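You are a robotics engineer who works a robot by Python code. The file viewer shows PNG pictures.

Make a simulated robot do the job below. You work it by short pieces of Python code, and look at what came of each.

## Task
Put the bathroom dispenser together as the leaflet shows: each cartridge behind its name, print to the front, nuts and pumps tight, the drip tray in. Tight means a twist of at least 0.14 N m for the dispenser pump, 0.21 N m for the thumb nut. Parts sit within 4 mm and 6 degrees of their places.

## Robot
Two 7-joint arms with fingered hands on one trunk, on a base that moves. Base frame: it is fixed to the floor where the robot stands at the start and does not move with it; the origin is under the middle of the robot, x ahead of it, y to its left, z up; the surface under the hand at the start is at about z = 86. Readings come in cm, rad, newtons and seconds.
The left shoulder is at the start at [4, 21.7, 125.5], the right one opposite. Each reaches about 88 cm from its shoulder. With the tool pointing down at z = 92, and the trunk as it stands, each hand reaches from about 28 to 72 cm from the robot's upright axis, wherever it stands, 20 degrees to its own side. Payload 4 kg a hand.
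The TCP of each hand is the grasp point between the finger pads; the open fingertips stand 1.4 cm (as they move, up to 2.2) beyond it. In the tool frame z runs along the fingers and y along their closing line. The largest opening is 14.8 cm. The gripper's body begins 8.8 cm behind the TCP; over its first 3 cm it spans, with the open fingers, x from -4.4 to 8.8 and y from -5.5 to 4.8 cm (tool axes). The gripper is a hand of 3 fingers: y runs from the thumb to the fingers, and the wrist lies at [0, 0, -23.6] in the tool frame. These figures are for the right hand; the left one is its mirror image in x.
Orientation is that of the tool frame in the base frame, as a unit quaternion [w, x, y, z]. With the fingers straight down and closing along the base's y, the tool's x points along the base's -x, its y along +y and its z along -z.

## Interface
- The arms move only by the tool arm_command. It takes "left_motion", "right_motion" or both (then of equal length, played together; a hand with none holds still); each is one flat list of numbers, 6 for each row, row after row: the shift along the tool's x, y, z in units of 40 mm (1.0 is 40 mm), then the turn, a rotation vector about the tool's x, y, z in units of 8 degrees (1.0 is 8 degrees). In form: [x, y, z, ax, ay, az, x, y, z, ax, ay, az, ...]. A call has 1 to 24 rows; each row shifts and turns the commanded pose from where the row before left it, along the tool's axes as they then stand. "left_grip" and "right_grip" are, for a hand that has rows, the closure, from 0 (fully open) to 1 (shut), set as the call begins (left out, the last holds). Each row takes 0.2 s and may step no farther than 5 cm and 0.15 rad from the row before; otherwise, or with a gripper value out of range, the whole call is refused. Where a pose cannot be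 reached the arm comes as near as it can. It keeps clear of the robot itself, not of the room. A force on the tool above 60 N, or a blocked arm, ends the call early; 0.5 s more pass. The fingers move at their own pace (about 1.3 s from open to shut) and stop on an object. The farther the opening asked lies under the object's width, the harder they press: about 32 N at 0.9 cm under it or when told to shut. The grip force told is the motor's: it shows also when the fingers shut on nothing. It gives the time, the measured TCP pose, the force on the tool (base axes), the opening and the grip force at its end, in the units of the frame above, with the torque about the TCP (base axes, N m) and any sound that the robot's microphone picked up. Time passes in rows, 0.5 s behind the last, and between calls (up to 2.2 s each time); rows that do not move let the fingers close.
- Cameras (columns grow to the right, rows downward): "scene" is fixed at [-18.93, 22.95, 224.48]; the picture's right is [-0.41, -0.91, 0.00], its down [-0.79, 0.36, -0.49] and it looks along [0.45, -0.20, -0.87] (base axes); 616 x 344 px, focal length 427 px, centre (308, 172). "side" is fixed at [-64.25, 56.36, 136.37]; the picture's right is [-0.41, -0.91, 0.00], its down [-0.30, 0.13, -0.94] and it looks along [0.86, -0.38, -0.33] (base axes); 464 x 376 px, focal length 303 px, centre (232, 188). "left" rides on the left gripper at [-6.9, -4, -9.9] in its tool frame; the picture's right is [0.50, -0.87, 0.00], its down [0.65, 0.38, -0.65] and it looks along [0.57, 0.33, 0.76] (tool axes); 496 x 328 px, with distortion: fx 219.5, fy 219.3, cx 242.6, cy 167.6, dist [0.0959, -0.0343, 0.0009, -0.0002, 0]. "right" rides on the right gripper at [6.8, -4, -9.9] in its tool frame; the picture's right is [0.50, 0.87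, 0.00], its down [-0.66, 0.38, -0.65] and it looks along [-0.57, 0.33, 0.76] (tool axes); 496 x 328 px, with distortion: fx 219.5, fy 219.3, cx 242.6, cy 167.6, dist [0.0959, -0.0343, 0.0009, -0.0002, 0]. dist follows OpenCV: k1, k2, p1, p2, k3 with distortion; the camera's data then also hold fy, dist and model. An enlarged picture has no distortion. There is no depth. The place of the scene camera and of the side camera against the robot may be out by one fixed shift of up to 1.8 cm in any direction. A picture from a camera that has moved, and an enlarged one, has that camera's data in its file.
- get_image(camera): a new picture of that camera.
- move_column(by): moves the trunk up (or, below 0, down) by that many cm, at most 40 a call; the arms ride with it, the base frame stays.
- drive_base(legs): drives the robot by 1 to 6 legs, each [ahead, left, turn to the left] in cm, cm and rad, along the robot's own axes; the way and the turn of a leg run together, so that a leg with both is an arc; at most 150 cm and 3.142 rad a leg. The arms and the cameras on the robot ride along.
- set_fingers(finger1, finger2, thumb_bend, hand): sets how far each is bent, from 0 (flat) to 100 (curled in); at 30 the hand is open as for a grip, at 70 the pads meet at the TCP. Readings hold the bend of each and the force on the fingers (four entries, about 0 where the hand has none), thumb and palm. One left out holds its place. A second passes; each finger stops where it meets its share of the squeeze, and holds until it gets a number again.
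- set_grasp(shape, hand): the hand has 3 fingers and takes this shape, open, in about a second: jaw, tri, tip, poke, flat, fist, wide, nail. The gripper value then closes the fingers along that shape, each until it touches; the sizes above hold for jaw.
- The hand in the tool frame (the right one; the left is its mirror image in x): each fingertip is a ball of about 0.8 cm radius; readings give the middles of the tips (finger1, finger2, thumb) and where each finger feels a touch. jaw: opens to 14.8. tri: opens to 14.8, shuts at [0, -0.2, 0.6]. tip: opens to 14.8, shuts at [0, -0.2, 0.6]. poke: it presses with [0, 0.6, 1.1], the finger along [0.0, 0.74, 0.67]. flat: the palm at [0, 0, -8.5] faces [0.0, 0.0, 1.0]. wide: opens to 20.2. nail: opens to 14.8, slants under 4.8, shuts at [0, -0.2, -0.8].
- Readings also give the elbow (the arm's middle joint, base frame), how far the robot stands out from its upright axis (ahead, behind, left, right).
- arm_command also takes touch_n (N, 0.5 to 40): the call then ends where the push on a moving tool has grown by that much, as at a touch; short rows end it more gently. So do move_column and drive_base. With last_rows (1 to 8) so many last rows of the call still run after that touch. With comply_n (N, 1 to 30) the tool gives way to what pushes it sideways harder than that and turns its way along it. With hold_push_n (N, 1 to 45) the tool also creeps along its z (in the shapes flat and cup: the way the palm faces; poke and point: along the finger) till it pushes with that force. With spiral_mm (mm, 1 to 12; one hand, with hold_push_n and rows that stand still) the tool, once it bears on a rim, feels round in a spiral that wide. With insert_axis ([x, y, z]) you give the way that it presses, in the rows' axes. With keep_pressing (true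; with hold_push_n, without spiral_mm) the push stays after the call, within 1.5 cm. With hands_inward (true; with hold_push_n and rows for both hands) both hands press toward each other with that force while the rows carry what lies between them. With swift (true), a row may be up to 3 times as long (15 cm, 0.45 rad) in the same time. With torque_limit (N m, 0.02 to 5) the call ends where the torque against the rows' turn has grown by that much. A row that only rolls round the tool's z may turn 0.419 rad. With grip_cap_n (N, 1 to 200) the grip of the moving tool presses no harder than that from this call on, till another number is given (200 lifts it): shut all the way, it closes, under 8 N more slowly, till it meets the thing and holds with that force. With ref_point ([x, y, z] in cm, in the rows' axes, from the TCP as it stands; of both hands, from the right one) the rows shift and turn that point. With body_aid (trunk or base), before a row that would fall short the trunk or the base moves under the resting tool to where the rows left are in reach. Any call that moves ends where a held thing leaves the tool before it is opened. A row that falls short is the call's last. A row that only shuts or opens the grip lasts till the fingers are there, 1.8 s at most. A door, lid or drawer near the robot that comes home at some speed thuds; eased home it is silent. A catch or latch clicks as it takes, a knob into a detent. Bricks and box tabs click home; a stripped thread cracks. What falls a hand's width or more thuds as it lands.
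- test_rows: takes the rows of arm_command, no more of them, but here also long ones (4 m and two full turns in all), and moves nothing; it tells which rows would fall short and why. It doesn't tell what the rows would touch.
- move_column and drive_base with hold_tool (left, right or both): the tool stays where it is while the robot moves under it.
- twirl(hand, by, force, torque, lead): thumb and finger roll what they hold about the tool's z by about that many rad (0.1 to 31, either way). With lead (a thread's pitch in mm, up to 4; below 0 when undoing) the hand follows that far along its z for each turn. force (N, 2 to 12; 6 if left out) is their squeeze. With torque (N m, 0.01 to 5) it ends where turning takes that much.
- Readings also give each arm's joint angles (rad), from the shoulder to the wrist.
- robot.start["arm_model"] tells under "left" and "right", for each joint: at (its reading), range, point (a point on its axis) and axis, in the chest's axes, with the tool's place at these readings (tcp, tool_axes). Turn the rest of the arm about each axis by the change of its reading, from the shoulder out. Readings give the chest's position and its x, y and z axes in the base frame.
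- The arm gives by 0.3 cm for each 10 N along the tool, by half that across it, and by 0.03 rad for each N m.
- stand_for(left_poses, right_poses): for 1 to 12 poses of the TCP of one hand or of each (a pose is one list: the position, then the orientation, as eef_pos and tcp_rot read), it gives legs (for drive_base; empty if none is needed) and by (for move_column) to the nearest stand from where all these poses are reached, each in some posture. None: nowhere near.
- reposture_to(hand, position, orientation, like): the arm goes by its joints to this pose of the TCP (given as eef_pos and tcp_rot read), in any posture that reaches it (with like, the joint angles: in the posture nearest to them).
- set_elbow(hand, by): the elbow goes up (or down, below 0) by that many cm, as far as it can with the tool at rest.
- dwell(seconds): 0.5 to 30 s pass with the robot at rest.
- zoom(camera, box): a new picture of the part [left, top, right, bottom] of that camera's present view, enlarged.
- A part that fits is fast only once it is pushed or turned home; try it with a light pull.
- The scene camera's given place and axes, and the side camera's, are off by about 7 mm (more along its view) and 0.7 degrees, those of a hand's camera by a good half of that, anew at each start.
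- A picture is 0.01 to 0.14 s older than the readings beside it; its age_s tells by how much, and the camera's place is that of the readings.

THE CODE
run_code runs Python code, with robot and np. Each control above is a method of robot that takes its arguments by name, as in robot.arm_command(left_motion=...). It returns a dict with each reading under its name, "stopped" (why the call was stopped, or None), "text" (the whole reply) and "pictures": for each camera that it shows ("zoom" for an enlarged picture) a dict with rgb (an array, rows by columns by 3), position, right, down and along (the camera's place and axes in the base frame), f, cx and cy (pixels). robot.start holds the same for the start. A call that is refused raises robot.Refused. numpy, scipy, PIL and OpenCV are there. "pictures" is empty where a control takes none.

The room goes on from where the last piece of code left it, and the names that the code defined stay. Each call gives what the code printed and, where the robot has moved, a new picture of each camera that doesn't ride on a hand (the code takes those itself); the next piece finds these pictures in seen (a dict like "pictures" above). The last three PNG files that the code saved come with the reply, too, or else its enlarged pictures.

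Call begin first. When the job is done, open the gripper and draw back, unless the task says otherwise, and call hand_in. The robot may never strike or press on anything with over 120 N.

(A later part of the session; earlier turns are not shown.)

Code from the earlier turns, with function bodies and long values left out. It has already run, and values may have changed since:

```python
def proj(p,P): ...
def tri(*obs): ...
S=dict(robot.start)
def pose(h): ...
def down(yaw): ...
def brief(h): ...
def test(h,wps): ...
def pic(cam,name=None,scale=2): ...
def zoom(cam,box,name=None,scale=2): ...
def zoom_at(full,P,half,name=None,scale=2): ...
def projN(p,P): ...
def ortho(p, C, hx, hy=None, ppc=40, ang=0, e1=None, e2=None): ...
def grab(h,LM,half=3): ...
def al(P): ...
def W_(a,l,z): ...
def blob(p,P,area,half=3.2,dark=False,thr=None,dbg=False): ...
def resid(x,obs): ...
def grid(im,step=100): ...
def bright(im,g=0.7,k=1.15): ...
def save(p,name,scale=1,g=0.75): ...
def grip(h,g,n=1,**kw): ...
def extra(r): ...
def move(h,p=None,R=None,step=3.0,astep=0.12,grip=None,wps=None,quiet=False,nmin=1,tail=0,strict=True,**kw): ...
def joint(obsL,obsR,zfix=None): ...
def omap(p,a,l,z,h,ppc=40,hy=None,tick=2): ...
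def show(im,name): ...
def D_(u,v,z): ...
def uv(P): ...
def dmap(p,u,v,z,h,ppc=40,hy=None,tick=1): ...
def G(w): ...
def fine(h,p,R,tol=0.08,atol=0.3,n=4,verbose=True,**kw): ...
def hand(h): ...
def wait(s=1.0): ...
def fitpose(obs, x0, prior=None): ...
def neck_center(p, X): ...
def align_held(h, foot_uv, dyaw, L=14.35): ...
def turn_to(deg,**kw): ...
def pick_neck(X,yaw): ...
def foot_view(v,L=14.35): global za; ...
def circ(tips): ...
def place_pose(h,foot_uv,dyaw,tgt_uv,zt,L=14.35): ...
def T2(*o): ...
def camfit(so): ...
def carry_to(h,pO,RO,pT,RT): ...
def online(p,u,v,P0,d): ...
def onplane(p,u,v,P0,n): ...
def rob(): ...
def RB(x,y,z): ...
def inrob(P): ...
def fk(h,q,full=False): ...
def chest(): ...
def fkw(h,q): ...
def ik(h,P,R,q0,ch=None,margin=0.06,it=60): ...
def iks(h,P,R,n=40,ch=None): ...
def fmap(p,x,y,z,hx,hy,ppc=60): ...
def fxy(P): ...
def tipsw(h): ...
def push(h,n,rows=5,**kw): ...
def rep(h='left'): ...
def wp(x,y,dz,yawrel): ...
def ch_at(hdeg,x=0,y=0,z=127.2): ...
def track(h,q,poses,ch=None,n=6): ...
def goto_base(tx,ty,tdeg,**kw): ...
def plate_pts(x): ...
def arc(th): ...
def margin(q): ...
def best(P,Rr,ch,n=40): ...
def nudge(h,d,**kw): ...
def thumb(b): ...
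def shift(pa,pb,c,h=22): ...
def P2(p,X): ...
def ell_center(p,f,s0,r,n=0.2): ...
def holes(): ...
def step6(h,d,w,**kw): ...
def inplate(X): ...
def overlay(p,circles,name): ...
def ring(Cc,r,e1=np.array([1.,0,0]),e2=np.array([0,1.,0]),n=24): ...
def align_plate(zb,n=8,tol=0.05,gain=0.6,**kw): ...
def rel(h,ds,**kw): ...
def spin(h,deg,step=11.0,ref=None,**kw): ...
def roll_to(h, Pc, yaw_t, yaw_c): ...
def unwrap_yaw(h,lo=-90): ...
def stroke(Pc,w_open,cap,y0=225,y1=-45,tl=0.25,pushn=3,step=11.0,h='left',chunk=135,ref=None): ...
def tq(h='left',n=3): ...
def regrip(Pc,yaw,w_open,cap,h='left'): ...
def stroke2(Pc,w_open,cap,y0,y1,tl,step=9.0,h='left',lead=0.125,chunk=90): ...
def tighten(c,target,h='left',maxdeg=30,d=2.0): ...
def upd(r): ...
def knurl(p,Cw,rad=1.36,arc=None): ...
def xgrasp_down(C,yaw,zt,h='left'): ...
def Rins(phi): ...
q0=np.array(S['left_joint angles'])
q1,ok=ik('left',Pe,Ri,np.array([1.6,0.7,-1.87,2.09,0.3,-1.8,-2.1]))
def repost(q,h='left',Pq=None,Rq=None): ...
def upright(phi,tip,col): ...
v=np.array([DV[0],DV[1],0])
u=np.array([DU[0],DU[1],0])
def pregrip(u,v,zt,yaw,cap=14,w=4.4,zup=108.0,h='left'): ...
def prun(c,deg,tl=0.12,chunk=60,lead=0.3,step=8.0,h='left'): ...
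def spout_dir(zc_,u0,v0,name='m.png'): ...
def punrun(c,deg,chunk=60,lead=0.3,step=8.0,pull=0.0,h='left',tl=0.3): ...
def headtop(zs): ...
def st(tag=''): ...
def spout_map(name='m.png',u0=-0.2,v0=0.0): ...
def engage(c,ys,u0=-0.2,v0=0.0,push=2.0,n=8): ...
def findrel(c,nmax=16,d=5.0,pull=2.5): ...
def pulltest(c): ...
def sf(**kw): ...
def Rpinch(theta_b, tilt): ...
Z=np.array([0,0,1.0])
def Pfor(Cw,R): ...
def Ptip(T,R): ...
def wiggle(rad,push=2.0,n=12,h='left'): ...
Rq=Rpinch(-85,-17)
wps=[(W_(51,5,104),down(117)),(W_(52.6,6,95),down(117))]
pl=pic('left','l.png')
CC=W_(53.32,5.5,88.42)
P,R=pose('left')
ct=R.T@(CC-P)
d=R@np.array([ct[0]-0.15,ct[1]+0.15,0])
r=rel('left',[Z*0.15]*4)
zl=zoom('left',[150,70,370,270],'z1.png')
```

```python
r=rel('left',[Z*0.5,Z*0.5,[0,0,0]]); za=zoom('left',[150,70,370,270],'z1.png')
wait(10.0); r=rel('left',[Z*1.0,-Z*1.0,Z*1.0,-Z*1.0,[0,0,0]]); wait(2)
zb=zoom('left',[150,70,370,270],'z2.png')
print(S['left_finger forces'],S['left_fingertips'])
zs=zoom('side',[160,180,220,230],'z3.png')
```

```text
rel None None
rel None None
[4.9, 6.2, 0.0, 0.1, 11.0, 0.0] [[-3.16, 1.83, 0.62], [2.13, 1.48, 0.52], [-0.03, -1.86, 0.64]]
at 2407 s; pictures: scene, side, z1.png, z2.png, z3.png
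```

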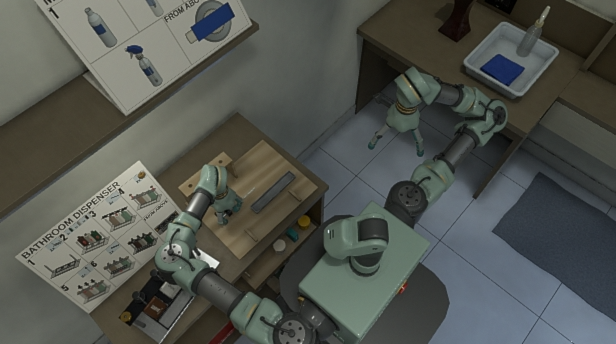

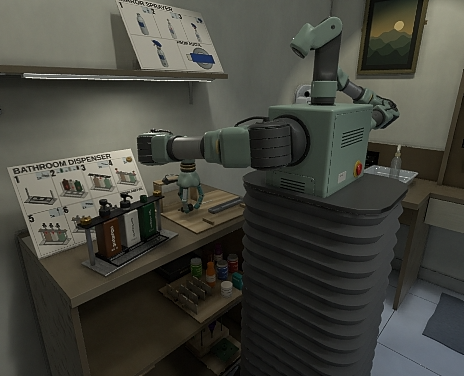

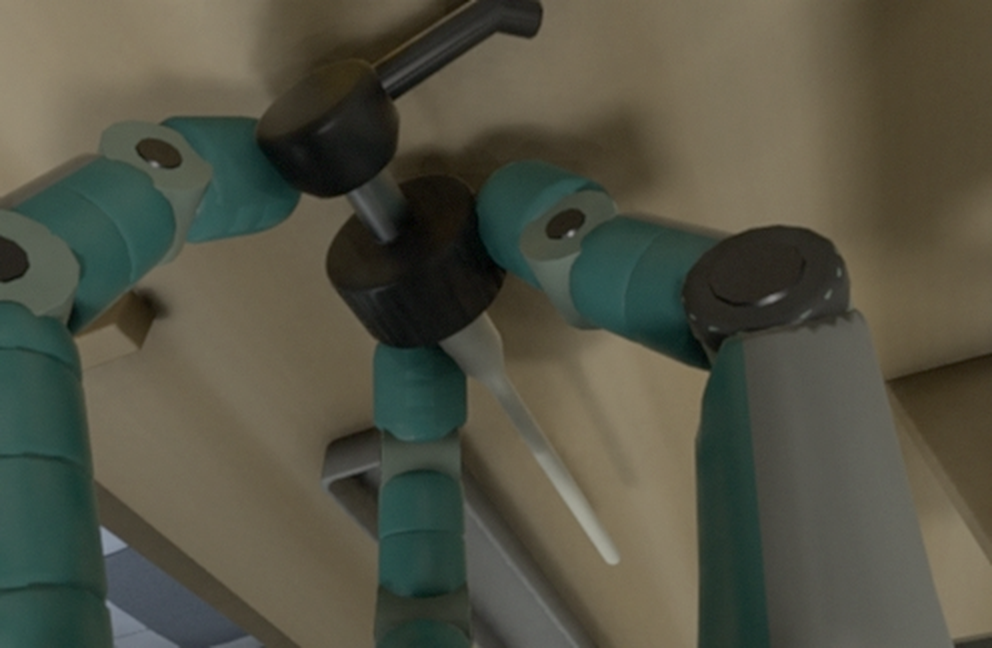

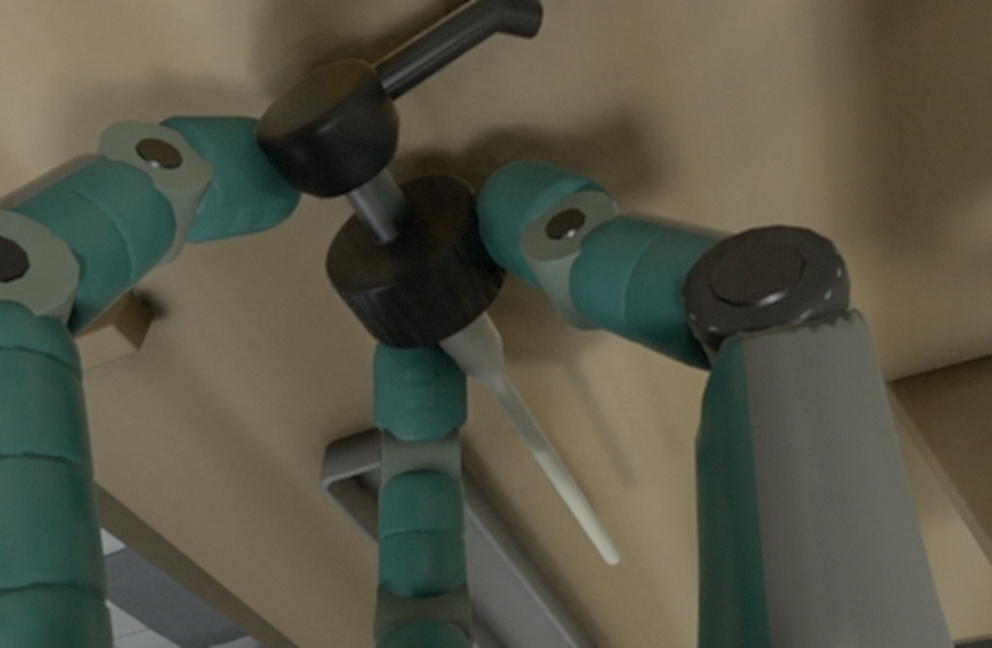

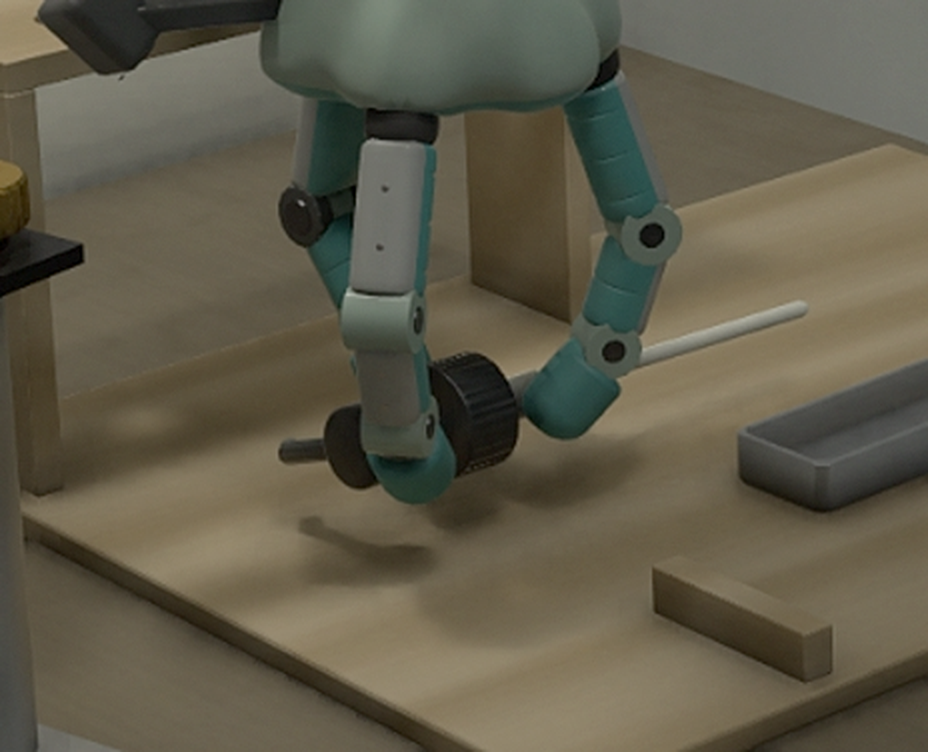

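```python
X,e=tri((zb,612/2,557/2),(zs,802/2,308/2)); P,R=pose('left'); TIP=R.T@(X-P); print('TIP',TIP,e)
X2,e2=tri((zb,415/2,260/2),(zs,463/2,415/2)); print('COL',R.T@(X2-P),e2)
COL=np.array([0.0,0.25,0.75]); print(np.linalg.norm(TIP-COL))
wps=[(W_(51,5.5,108),down(117.4)),(W_(46,10,115),down(50)),(W_(43,17,121),down(12))]
r=move('left',wps=wps,step=1.5,astep=0.10)
assert S['left_finger forces'][4]>8
r=goto_base(-13.43,-2.23,25.4,hold_tool='left'); brief('left')
qa=np.array(S['left_joint angles']); Ri=Rins(34)
qb,ok=ik('left',D_(-2,-10,123),Ri,q1); print(np.round(qb,2),ok)
zmin=min((lambda t:(t[0]+t[1]@TIP)[2])(fkw('left',qa+(qb-qa)*s)) for s in np.linspace(0,1,21)); print(zmin)
assert ok and zmin>107.5
r=repost(qa+(qb-qa)*0.68); assert S['left_finger forces'][4]>6
r=repost(qb,Pq=D_(-2,-10,123),Rq=Ri)
zl=zoom('left',[150,70,370,270],'z1.png')
```

```text
TIP [12.822  1.027  1.303] [0.151 0.151]
COL [0.08  0.24  0.898] [0.089 0.089]
12.85723461125065
left t 2414.0 p [ 33.91  31.99 120.93] yaw 11.9 tilt 0.2 F [-0.6, 0.4, 0.1] T [-0.04, -0.02, -0.02] w 3.22 ff 11.5 q [2.136, 0.593, -1.724, 1.791, -1.744, 2.0, -1.286] elb [11.0, 48.54, 141.51] stop None
[] None [-13.79, -1.96, 0.444]
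left t 2417.8 p [ 33.53  32.07 120.92] yaw 11.9 tilt 0.1 F [0.7, 0.3, -1.2] T [-0.01, -0.02, -0.01] w 3.22 ff 11.2 q [2.065, 0.281, -1.852, 1.138, -1.763, 2.028, -1.67] elb [6.25, 39.35, 140.79] stop None
[ 1.69  0.68 -1.78  2.19  0.69 -2.04 -2.29] True
110.1878650528627
[] None
left t 2422.4 p [ 45.97  23.18 130.85] yaw 7.8 tilt 97.2 F [-0.1, 0.0, 0.1] T [0.01, 0.02, -0.03] w 3.21 ff 10.9 q [1.829, 0.545, -1.819, 1.869, -0.077, -0.757, -2.082] elb [2.16, 47.77, 132.26] stop None
   ff [4.9, 6.0, 0.0, 0.0, 10.8, 0.1]
[] None
left t 2424.9 p [ 34.66  41.13 122.94] yaw 34.1 tilt 90.0 F [-0.4, -0.2, -0.1] T [0.0, 0.02, 0.0] w 3.21 ff 10.8 q [1.665, 0.672, -1.758, 2.204, 0.7, -2.072, -2.293] elb [-0.53, 50.79, 127.41] stop None
   ff [5.0, 6.0, 0.0, 0.0, 10.9, 0.0]
at 2425 s; pictures: scene, side, z1.png
```

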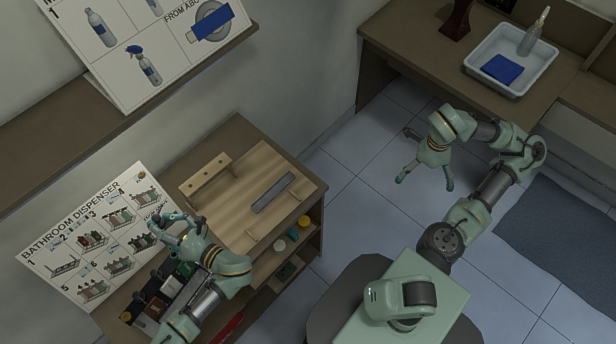

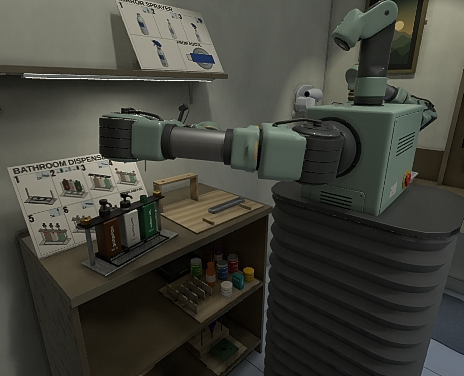

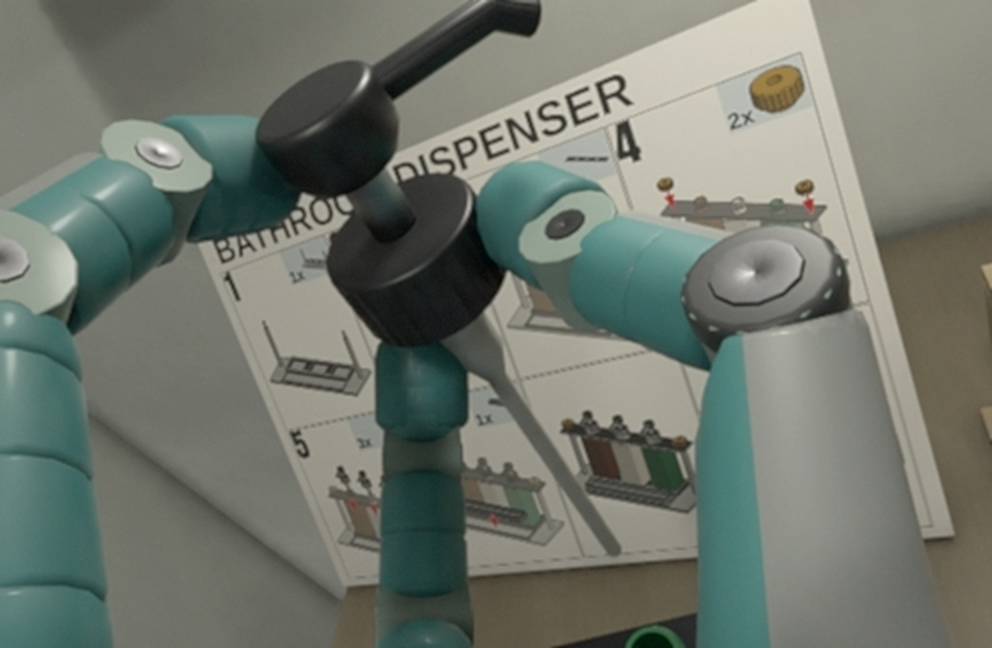

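```python
TIP=np.array([12.9,1.0,1.25]); COL=np.array([0.05,0.25,0.8])
Ru=upright(34,TIP,COL)
NG=D_(-0.28,-7.4,101.9)
wps=[(Ptip(NG+[0,0,6],Ru),Ru),(Ptip(NG+[0,0,1.5],Ru),Ru)]
print(test('left',wps+[(Ptip(NG-[0,0,8.5],Ru),Ru)])['text'])
r=move('left',wps=wps,step=1.0)
fine('left',wps[-1][0],Ru,n=3)
pl=pic('left'); zl=zoom_at(pl,NG+[0,0,1],3.5,'z1.png')
zs=zoom('side',[125,176,165,209],'z2.png')
P,R=pose('left'); T=P+R@TIP
for zz in (zl,zs): print(np.round(np.array(proj(zz,T))*2,0),np.round(np.array(proj(zz,NG))*2,0))
```

```text
every row is in reach
left fingertips at the last pose, as now bent (base frame): [[33.5, 45.4, 109.4], [33.7, 44.8, 104.2], [35.5, 42.2, 106.5]]
left t 2427.2 p [ 34.13  43.25 116.42] yaw 37.1 tilt 88.0 F [0.0, -0.2, -0.2] T [-0.01, -0.01, 0.0] w 3.21 ff 10.8 q [1.555, 0.728, -1.826, 2.169, 0.517, -1.955, -2.231] elb [-2.46, 51.49, 123.91] stop None
fine 2 err [-0.043 -0.118 -0.132] ang 0.20 F [-0.2, 0.9, 0.2]
[500. 323.] [526. 370.]
[429. 368.] [426. 455.]
at 2429 s; pictures: scene, side, z1.png, z2.png
```

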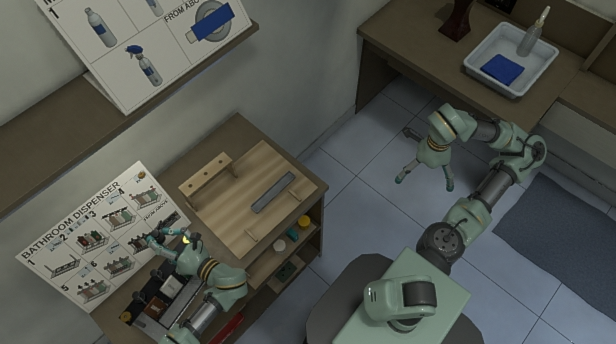

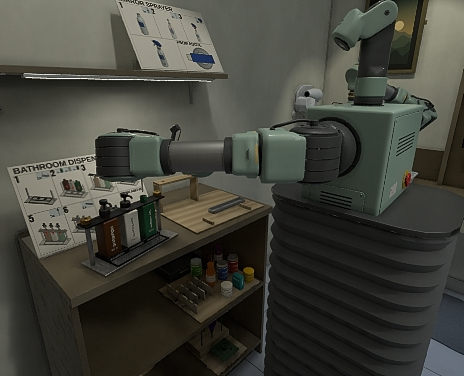

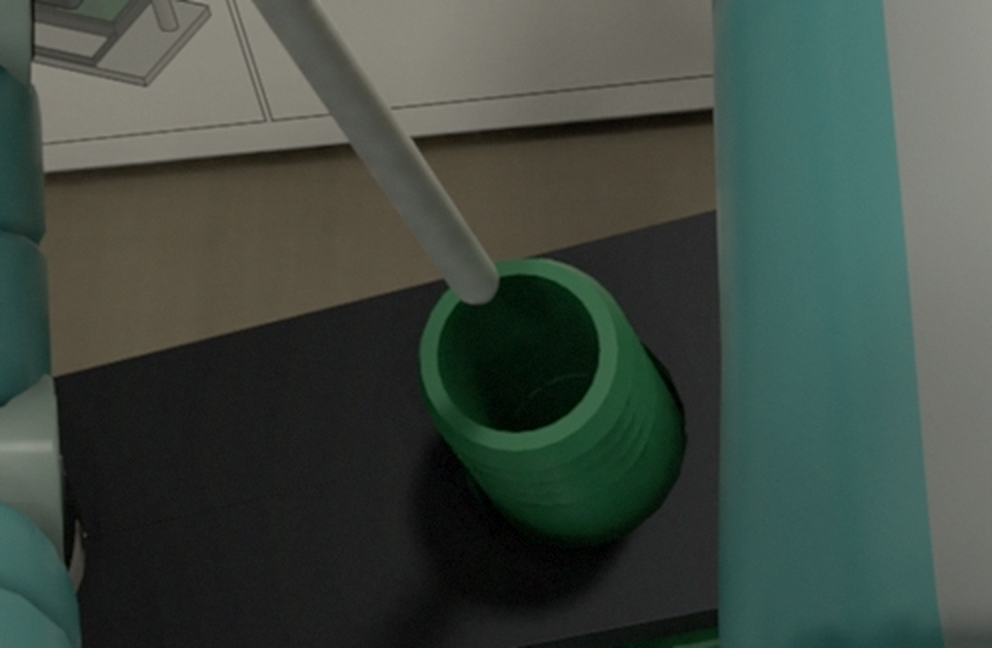

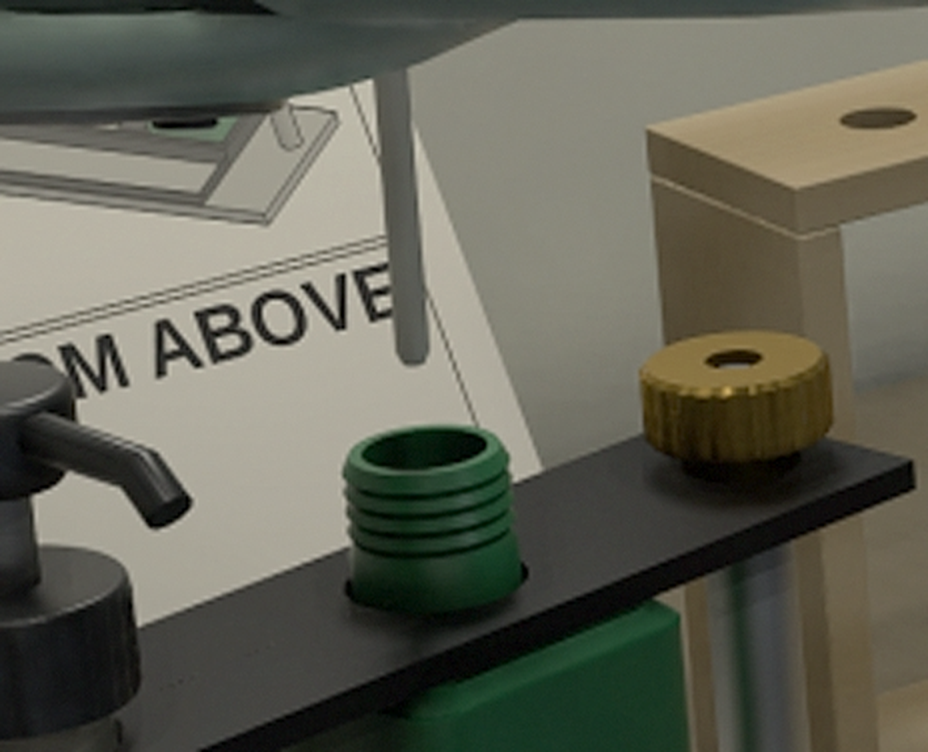

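```python
Xt,e1=tri((zl,476/2,282/2),(zs,412/2,352/2)); Xn,e2=tri((zl,519/2,352/2),(zs,422/2,451/2))
print(uv(Xt),e1,uv(Xn),e2)
d=Xn-Xt; d[2]=0; print(uv(Xn)-uv(Xt))
assert np.linalg.norm(d)<0.7
P,R=pose('left'); TIP=R.T@(Xt-P); print(TIP)
r=rel('left',[d/2]*2+[-Z*0.3]*10,touch_n=1.6)
pl=pic('left'); zl=zoom_at(pl,NG+[0,0,1],3.5,'z1.png')
brief('left'); print(S['left_finger forces'])
P,R=pose('left'); print(uv(P+R@TIP),uv(P+R@COL))
zs=zoom('side',[125,176,165,209],'z2.png')
```

```text
[ -0.088  -7.423 103.496] [0.059 0.059] [ -0.134  -7.402 101.948] [0.045 0.045]
[-0.046  0.021 -1.548]
[12.654  1.057  1.566]
rel None None
left t 2431.7 p [ 33.99  43.31 113.47] yaw 37.3 tilt 87.9 F [0.1, 0.0, -0.5] T [-0.01, 0.01, 0.02] w 3.21 ff 11.0 q [1.494, 0.721, -1.854, 2.147, 0.445, -1.955, -2.197] elb [-2.65, 51.3, 121.87] stop None
[4.8, 6.0, 0.1, 0.1, 10.9, 0.0]
[ -0.127  -7.475 100.727] [ -0.438  -7.521 113.376]
at 2432 s; pictures: scene, side, z1.png, z2.png
```

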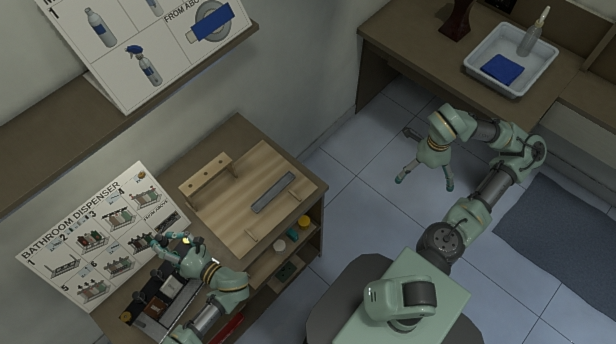

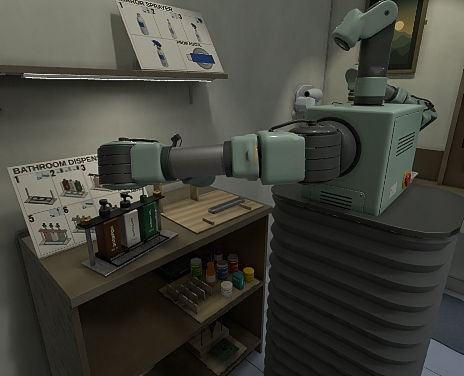

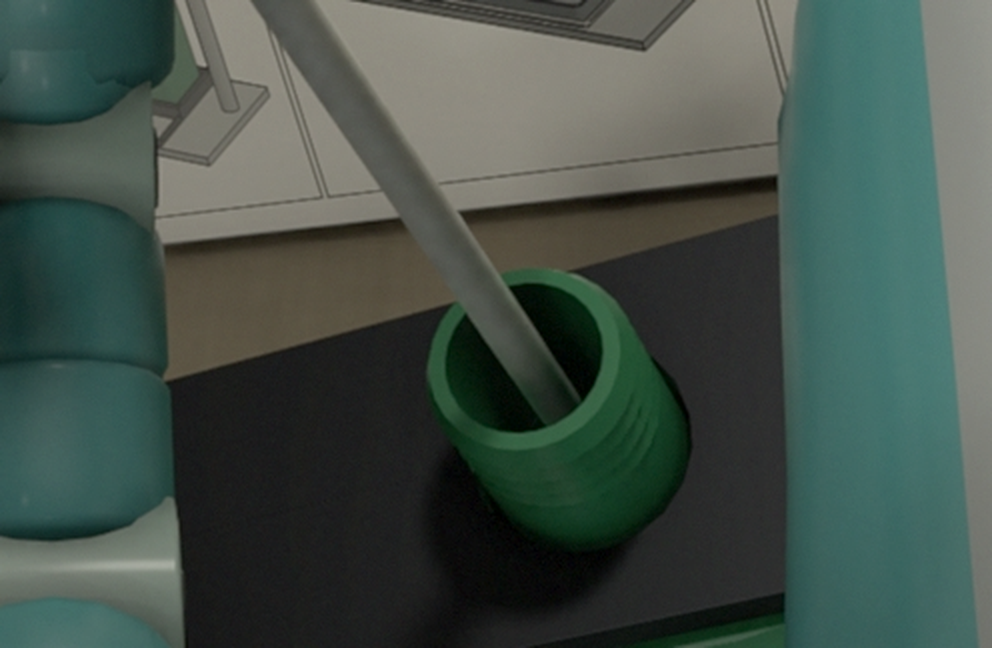

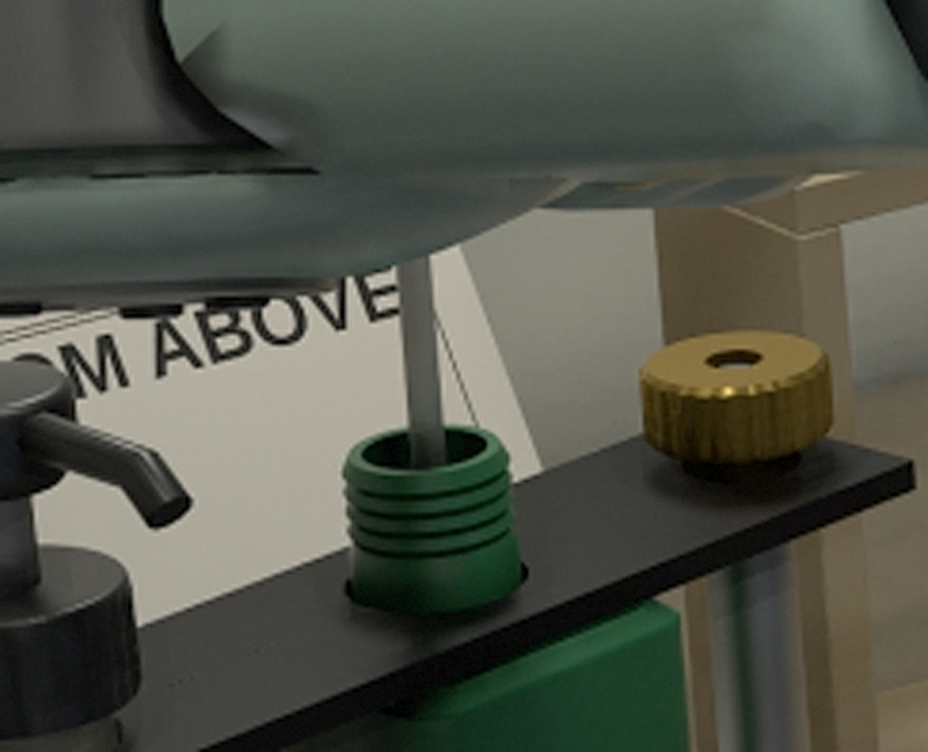

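```python
Pt=D_(-0.25,-7.42,106.2)-Ru@COL
r=move('left',Pt,Ru,step=0.4,touch_n=1.8,strict=False)
P,R=pose('left'); print(uv(P+R@COL),S['left_finger forces'])
z=zoom('left',[150,70,370,270],'z1.png')
assert P[2]<107.2
for b in (62,59,55): thumb(b)
sf(finger1=53,finger2=59)
r=rel('left',[v*0.2]*3+[[0,0,0]]); thumb(47)
sf(finger1=50,finger2=56.5)
r=rel('left',[v*0.2]*4+[[0,0,0]],touch_n=3); thumb(40); brief('left'); print(S['left_finger forces'])
z=zoom('left',[150,70,390,290],'z2.png')
```

```text
left t 2436.0 p [ 34.    43.54 106.06] yaw 37.6 tilt 87.9 F [0.3, 0.2, 0.7] T [0.02, 0.0, 0.05] w 3.21 ff 10.7 q [1.351, 0.682, -1.911, 2.032, 0.286, -1.939, -2.112] elb [-2.05, 50.62, 117.38] stop None
[ -0.302  -7.331 105.966] [4.9, 5.9, 0.0, 0.1, 10.9, 0.1]
62 bend [56.0, 61.0, 61.0] ff [0.0, 1.1, 0.0, 0.0, 0.8, 0.0] tips [[-2.95, 1.7, 0.63], [2.22, 1.27, 0.68], [-0.02, -2.42, 0.67]] touch [None, [1.7, 0.97, 0.7], [0.0, -1.73, 0.7]] F [-0.2, -1.0, 0.4] z 106.05
59 bend [56.0, 60.0, 60.0] ff [0.0, 0.2, 0.0, 0.1, 0.0, 0.0] tips [[-2.95, 1.7, 0.63], [2.17, 1.33, 0.64], [0.03, -2.76, 0.61]] touch None F [-0.4, 0.2, 0.0] z 106.05
55 bend [56.0, 61.0, 55.0] ff [0.1, 0.2, 0.1, 0.1, 0.0, 0.0] tips [[-2.95, 1.7, 0.63], [2.17, 1.33, 0.64], [-0.04, -3.61, 0.58]] touch None F [0.1, 0.2, -0.7] z 106.05
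{'finger1': 53, 'finger2': 59} [53.0, 59.0, 55.0] [[-3.39, 1.99, 0.61], [2.47, 1.47, 0.56], [-0.04, -3.61, 0.58]] [0.1, 0.3, 0.0] F [-0.4, 0.0, -0.4] []
rel None None
47 bend [53.0, 59.0, 47.0] ff [0.0, 0.0, 0.0, 0.1, 0.0, 0.0] tips [[-3.39, 1.99, 0.61], [2.47, 1.47, 0.56], [0.04, -5.08, 0.63]] touch None F [0.5, -0.7, 0.2] z 106.1
{'finger1': 50, 'finger2': 56.5} [50.0, 56.0, 47.0] [[-3.85, 2.25, 0.61], [3.02, 1.68, 0.63], [0.04, -5.08, 0.63]] [0.0, 0.3, 0.0] F [0.2, 0.1, 0.3] []
rel None None
40 bend [50.0, 56.0, 42.0] ff [0.0, 0.0, 0.0, 0.1, 0.0, 0.1] tips [[-3.85, 2.25, 0.61], [2.93, 1.73, 0.52], [-0.08, -6.34, 0.63]] touch None F [-0.1, 0.1, 0.2] z 106.13
left t 2445.0 p [ 33.29  44.83 106.13] yaw 37.6 tilt 87.9 F [-0.1, 0.1, 0.2] T [-0.01, -0.04, 0.04] w 7.94 ff 0.0 q [1.361, 0.721, -1.929, 2.044, 0.262, -1.906, -2.114] elb [-3.21, 51.11, 117.73] stop None
[0.0, 0.0, 0.0, 0.1, 0.0, 0.1]
at 2445 s; pictures: scene, side, z1.png, z2.png
```

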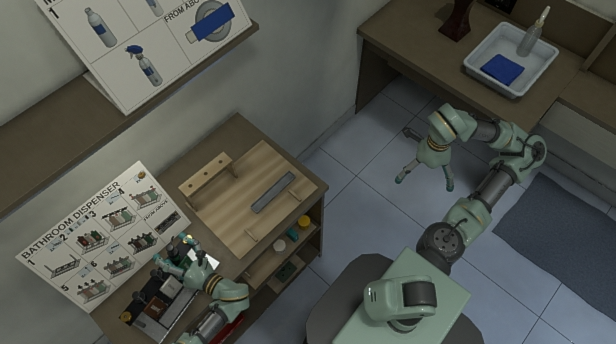

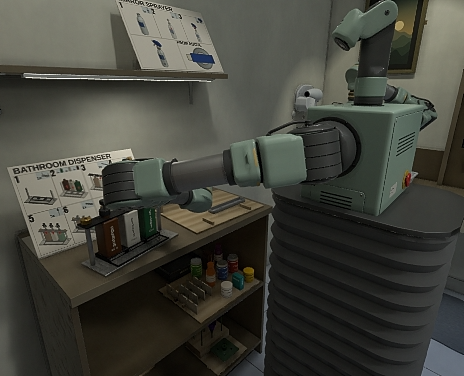

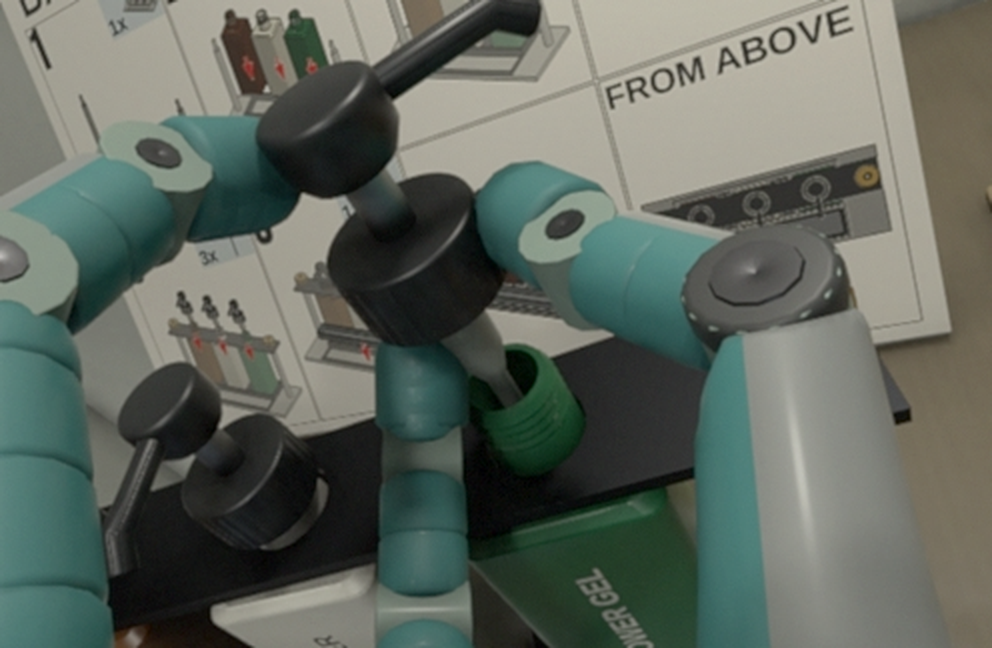

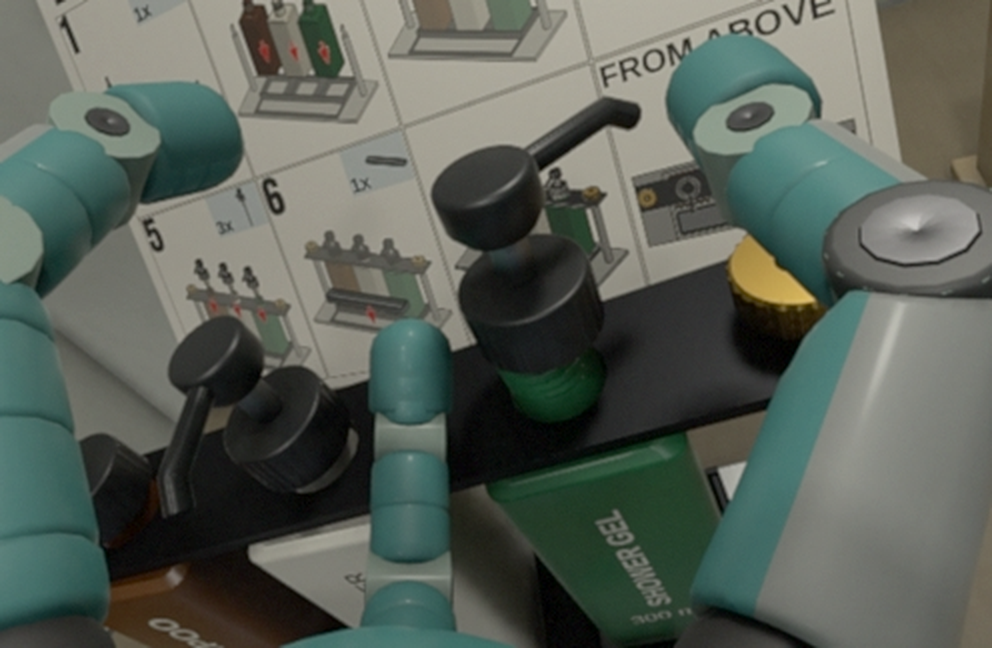

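```python
r=rel('left',[Z*0.4]*3,touch_n=3)
r=rel('left',[-u*0.8+Z*0.15]*7,touch_n=3); assert r['stopped'] is None
R=pose('left')[1]
r=move('left',wps=[(D_(-6.3,-6.3,117),R),(D_(-3,-10,123),R)],step=2.0)
qn=np.array(S['left_joint angles'])
for s in np.linspace(0,1,6):
    P,R_,pts=fkw('left',qn+(q0-qn)*s); assert P[2]>116
r=repost(qn+(q0-qn)*0.35)
r=repost(q0)
r=goto_base(0,0,25.4,hold_tool='left'); brief('left')
r=robot.set_grasp(shape='tip',hand='left'); upd(r)
grip('left',G(4.4),2,grip_cap_n=30)
wps=[(D_(-1,-12,118),down(70)),(D_(-0.25,-7.4,115),down(150)),(D_(-0.25,-7.4,111),down(238))]
print(test('left',wps)['text'])
r=move('left',wps=wps,step=2.0,astep=0.14)
r=move('left',D_(-0.25,-7.4,107.8),down(238),step=0.8,touch_n=2.5,strict=False)
zl=zoom('left',[150,70,370,270],'z1.png')
show(np.hstack([dmap(zl,0,-7.8,106.2,4,ppc=60),dmap(zl,0,-7.8,103.35,4,ppc=60)]),'m.png')
zs=zoom('side',[110,168,175,221],'z2.png')
```

```text
rel None None
rel None None
left t 2451.3 p [ 33.76  40.44 122.87] yaw 37.4 tilt 87.9 F [0.0, 0.3, -0.1] T [0.07, 0.01, 0.01] w 7.94 ff 0.0 q [1.595, 0.679, -1.632, 2.239, 0.761, -2.128, -2.295] elb [-0.97, 50.83, 125.49] stop None
[] None
left t 2454.1 p [ 45.46  21.   132.7 ] yaw 8.3 tilt 99.3 F [0.5, 0.5, -0.5] T [0.02, -0.04, -0.01] w 7.95 ff 0.0 q [1.77, 0.545, -1.7, 1.871, -0.093, -0.681, -2.094] elb [2.85, 47.98, 131.03] stop None
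   ff [0.0, 0.1, 0.0, 0.0, 0.0, 0.0]
[] None
left t 2458.3 p [ 32.98  32.17 121.  ] yaw 12.6 tilt 0.3 F [0.1, 0.2, 0.5] T [0.02, -0.01, -0.03] w 7.95 ff 0.0 q [2.082, 0.295, -1.874, 1.175, -1.735, 1.998, -1.634] elb [5.74, 39.69, 141.55] stop None
   ff [0.0, 0.0, 0.0, 0.1, 0.0, 0.1]
[] None [-0.04, 0.06, 0.439]
left t 2461.9 p [ 33.03  32.29 121.07] yaw 12.5 tilt 0.4 F [0.6, 0.5, -0.1] T [0.01, 0.01, 0.01] w 7.95 ff 0.0 q [2.152, 0.607, -1.728, 1.834, -1.728, 1.986, -1.246] elb [10.36, 49.36, 141.76] stop None
every row is in reach
left fingertips at the last pose, as now bent (base frame): [[34.5, 41.2, 110.3], [37.3, 45.6, 110.4], [32.1, 45.8, 110.3]]
left t 2472.4 p [ 34.62  44.18 111.06] yaw -121.8 tilt 0.3 F [0.1, 0.8, 0.3] T [0.0, -0.03, -0.02] w 4.41 ff 0.0 q [1.737, 0.796, -1.494, 1.723, -2.183, 2.162, 2.334] elb [8.8, 54.61, 129.41] stop None
left t 2474.3 p [ 34.78  44.12 107.64] yaw -122.0 tilt 0.1 F [0.4, -0.1, 0.4] T [0.0, 0.0, 0.02] w 4.41 ff 0.0 q [1.662, 0.805, -1.487, 1.745, -2.206, 2.105, 2.372] elb [8.91, 54.74, 127.35] stop None
at 2474 s; pictures: scene, side, z1.png, m.png, z2.png
```

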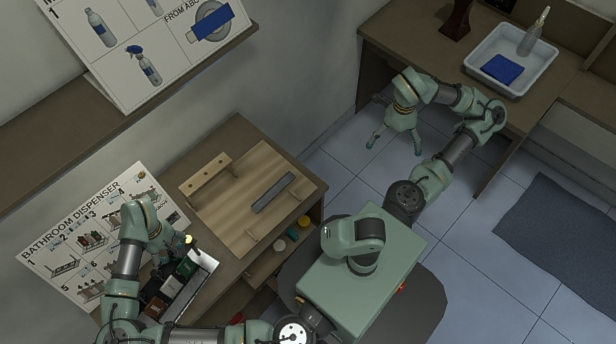

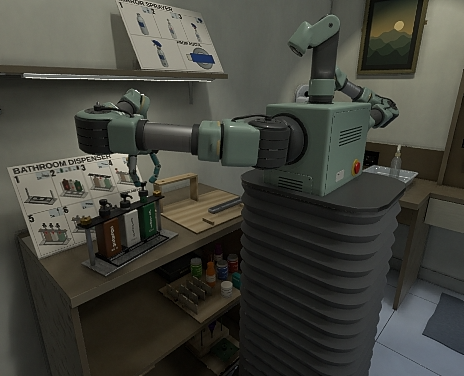

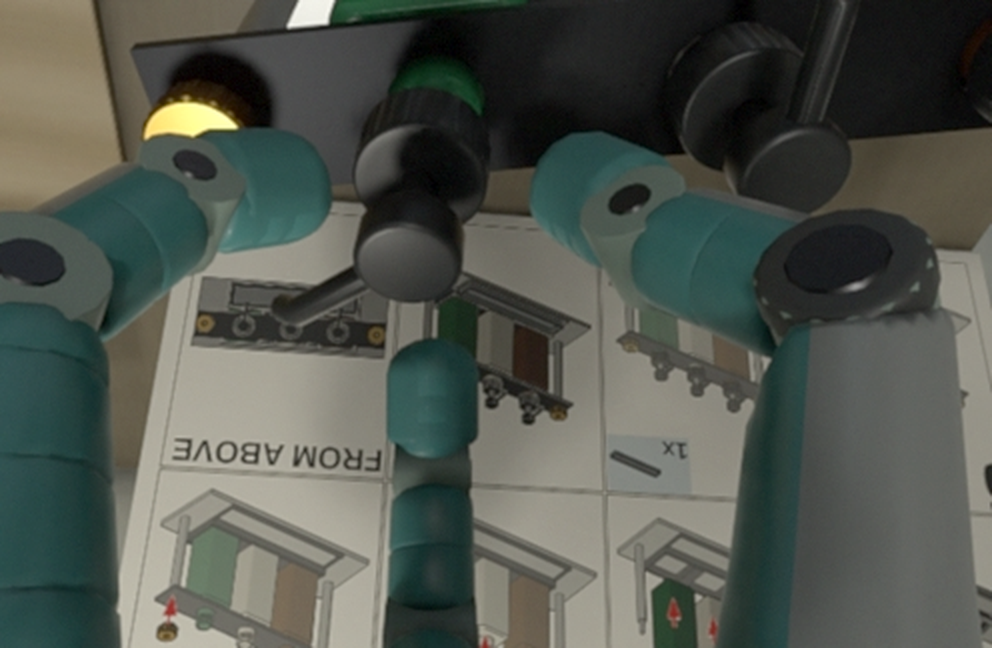

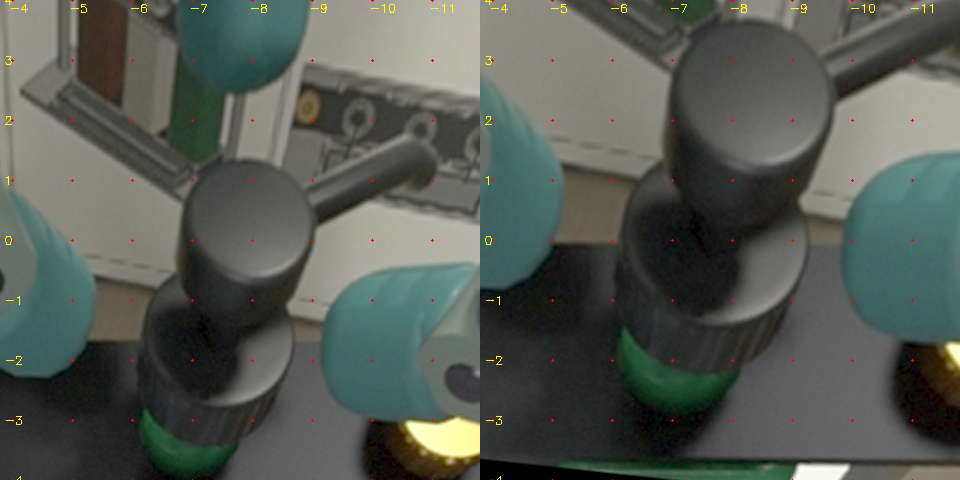

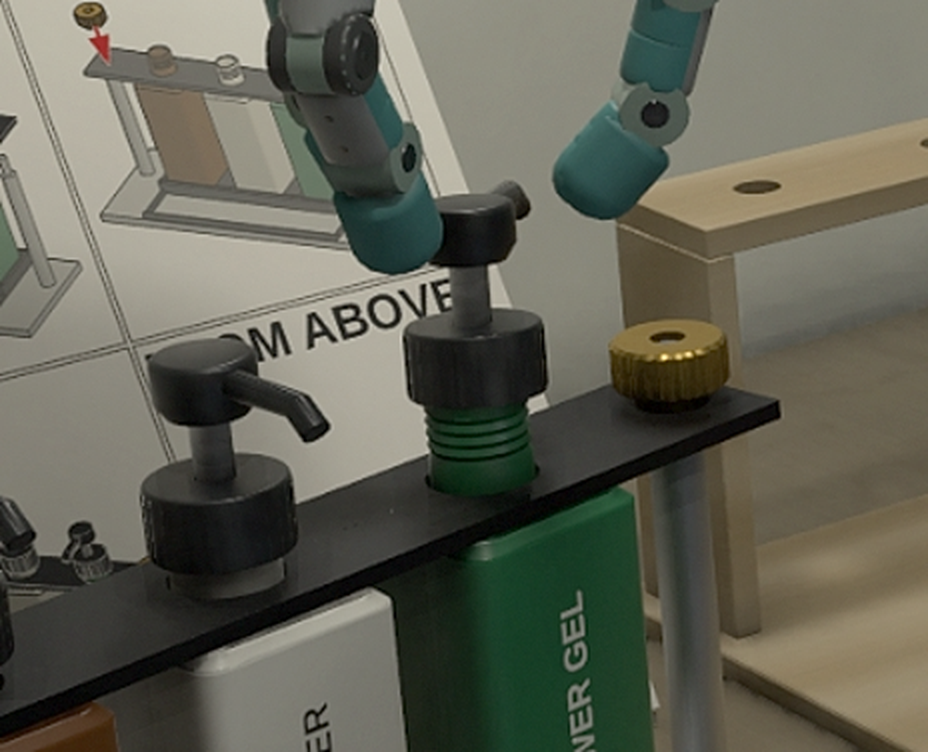

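```python
c=pregrip(-0.08,-7.6,103.15,243,w=4.2,zup=107.6)
r=rel('left',[Z*0.1+v*0.04-u*0.03]*4,touch_n=3); wait(0.5); st('lift')
zl=zoom('left',[150,70,370,270],'z3.png')
r=spin('left',122,step=7,ref=[c[0],c[1],0],torque_limit=0.12)
zl,im=spout_map(u0=-0.25,v0=-7.4)
zs=zoom('side',[110,168,175,221],'z2.png')
```

```text
gripped [ -0.08  -7.61 103.09] yaw -116.7 F [0.08, 0.07, -0.27] T [0.02, 0.01, 0.03] ff [11.8, 11.9, 0.0, 0.0, 12.1, 0.0] c [-0.    0.07  0.47] 2.08 centre [ -0.05  -7.67 102.49]
rel None None
lift yaw -116.7 [ -0.28  -7.36 103.61] [0.14, 0.1, -0.44] [0.04, -0.01, 0.02] [11.7, 12.1, 13.3]
spin 122 -> yaw 121.1 uvz [ -0.16  -7.65 103.49] F [-0.7, 0.2, 0.2] T [0.04, 0.01, -0.03] ff [11.5, 12.6, 0.0, 0.0, 13.6, 0.0] w 2.87 q7 0.473 None None []
at 2489 s; pictures: scene, side, z3.png, m.png, z2.png
```

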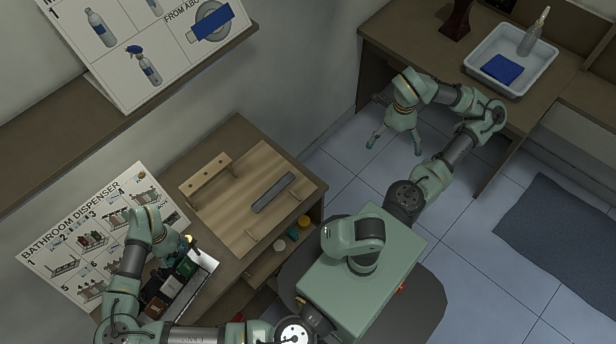

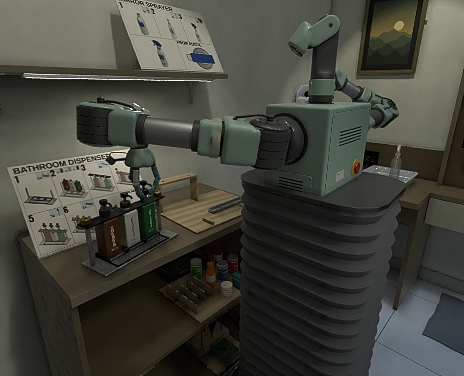

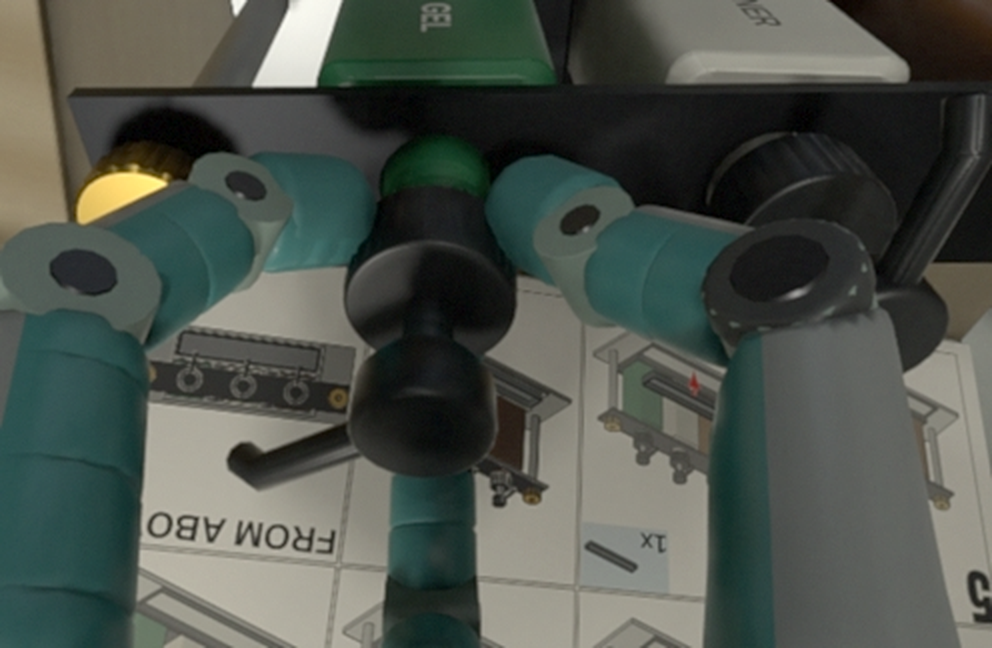

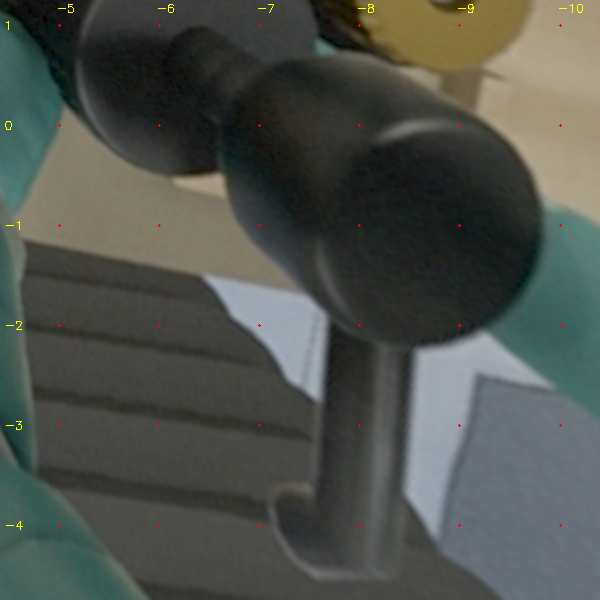

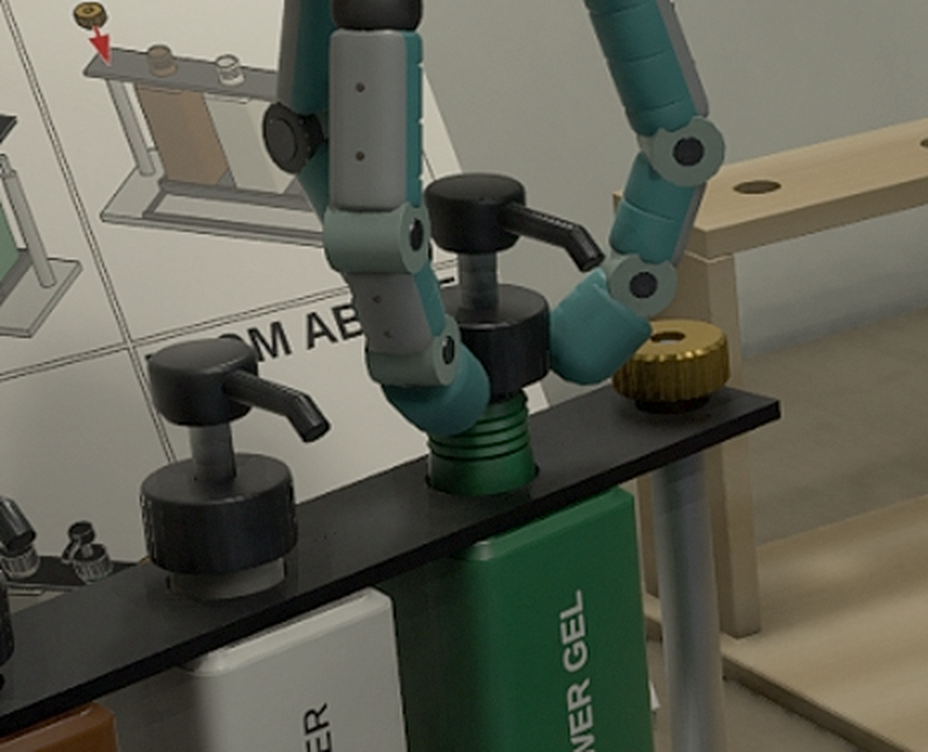

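```python
spin('left',1.0,step=3,ref=[c[0],c[1],0])
P,R=pose('left'); Cw=P+R@np.array([c[0],c[1],0.6]); d=D_(-0.25,-7.45,Cw[2])-Cw
r=rel('left',[d]+[[0,0,-0.08]]*16,touch_n=2.5); wait(0.5); st('down')
if pose('left')[0][2]>102.7: wiggle(0.18)
if pose('left')[0][2]>102.7: wiggle(0.3)
zs=zoom('side',[110,168,175,221],'z2.png'); zl,im=spout_map(u0=-0.25,v0=-7.4)
```

```text
spin 1.0 -> yaw 120.3 uvz [ -0.18  -7.54 103.45] F [-0.2, -0.1, -0.4] T [-0.01, 0.02, -0.03] ff [11.7, 12.8, 0.0, 0.1, 13.6, 0.0] w 2.87 q7 0.459 None None []
rel stopped in row 11 (left hand): the force on the tool changed by as much as was asked; the commanded pose now lies on the row's line, as far along as the tool got None
down yaw 120.3 [ -0.15  -7.59 103.02] [-0.21, -0.26, 0.83] [-0.02, -0.01, 0.02] [11.9, 13.1, 14.5]
wiggle None None yaw 120.3 [ -0.19  -7.57 103.  ] [-0.18, 0.62, 2.41] [-0.04, 0.03, 0.0] [11.4, 12.4, 14.5]
wiggle None None yaw 120.3 [ -0.12  -7.49 102.51] [-0.66, 0.35, 0.13] [0.01, 0.02, -0.01] [11.4, 12.4, 13.5]
at 2500 s; pictures: scene, side, z2.png, m.png
```

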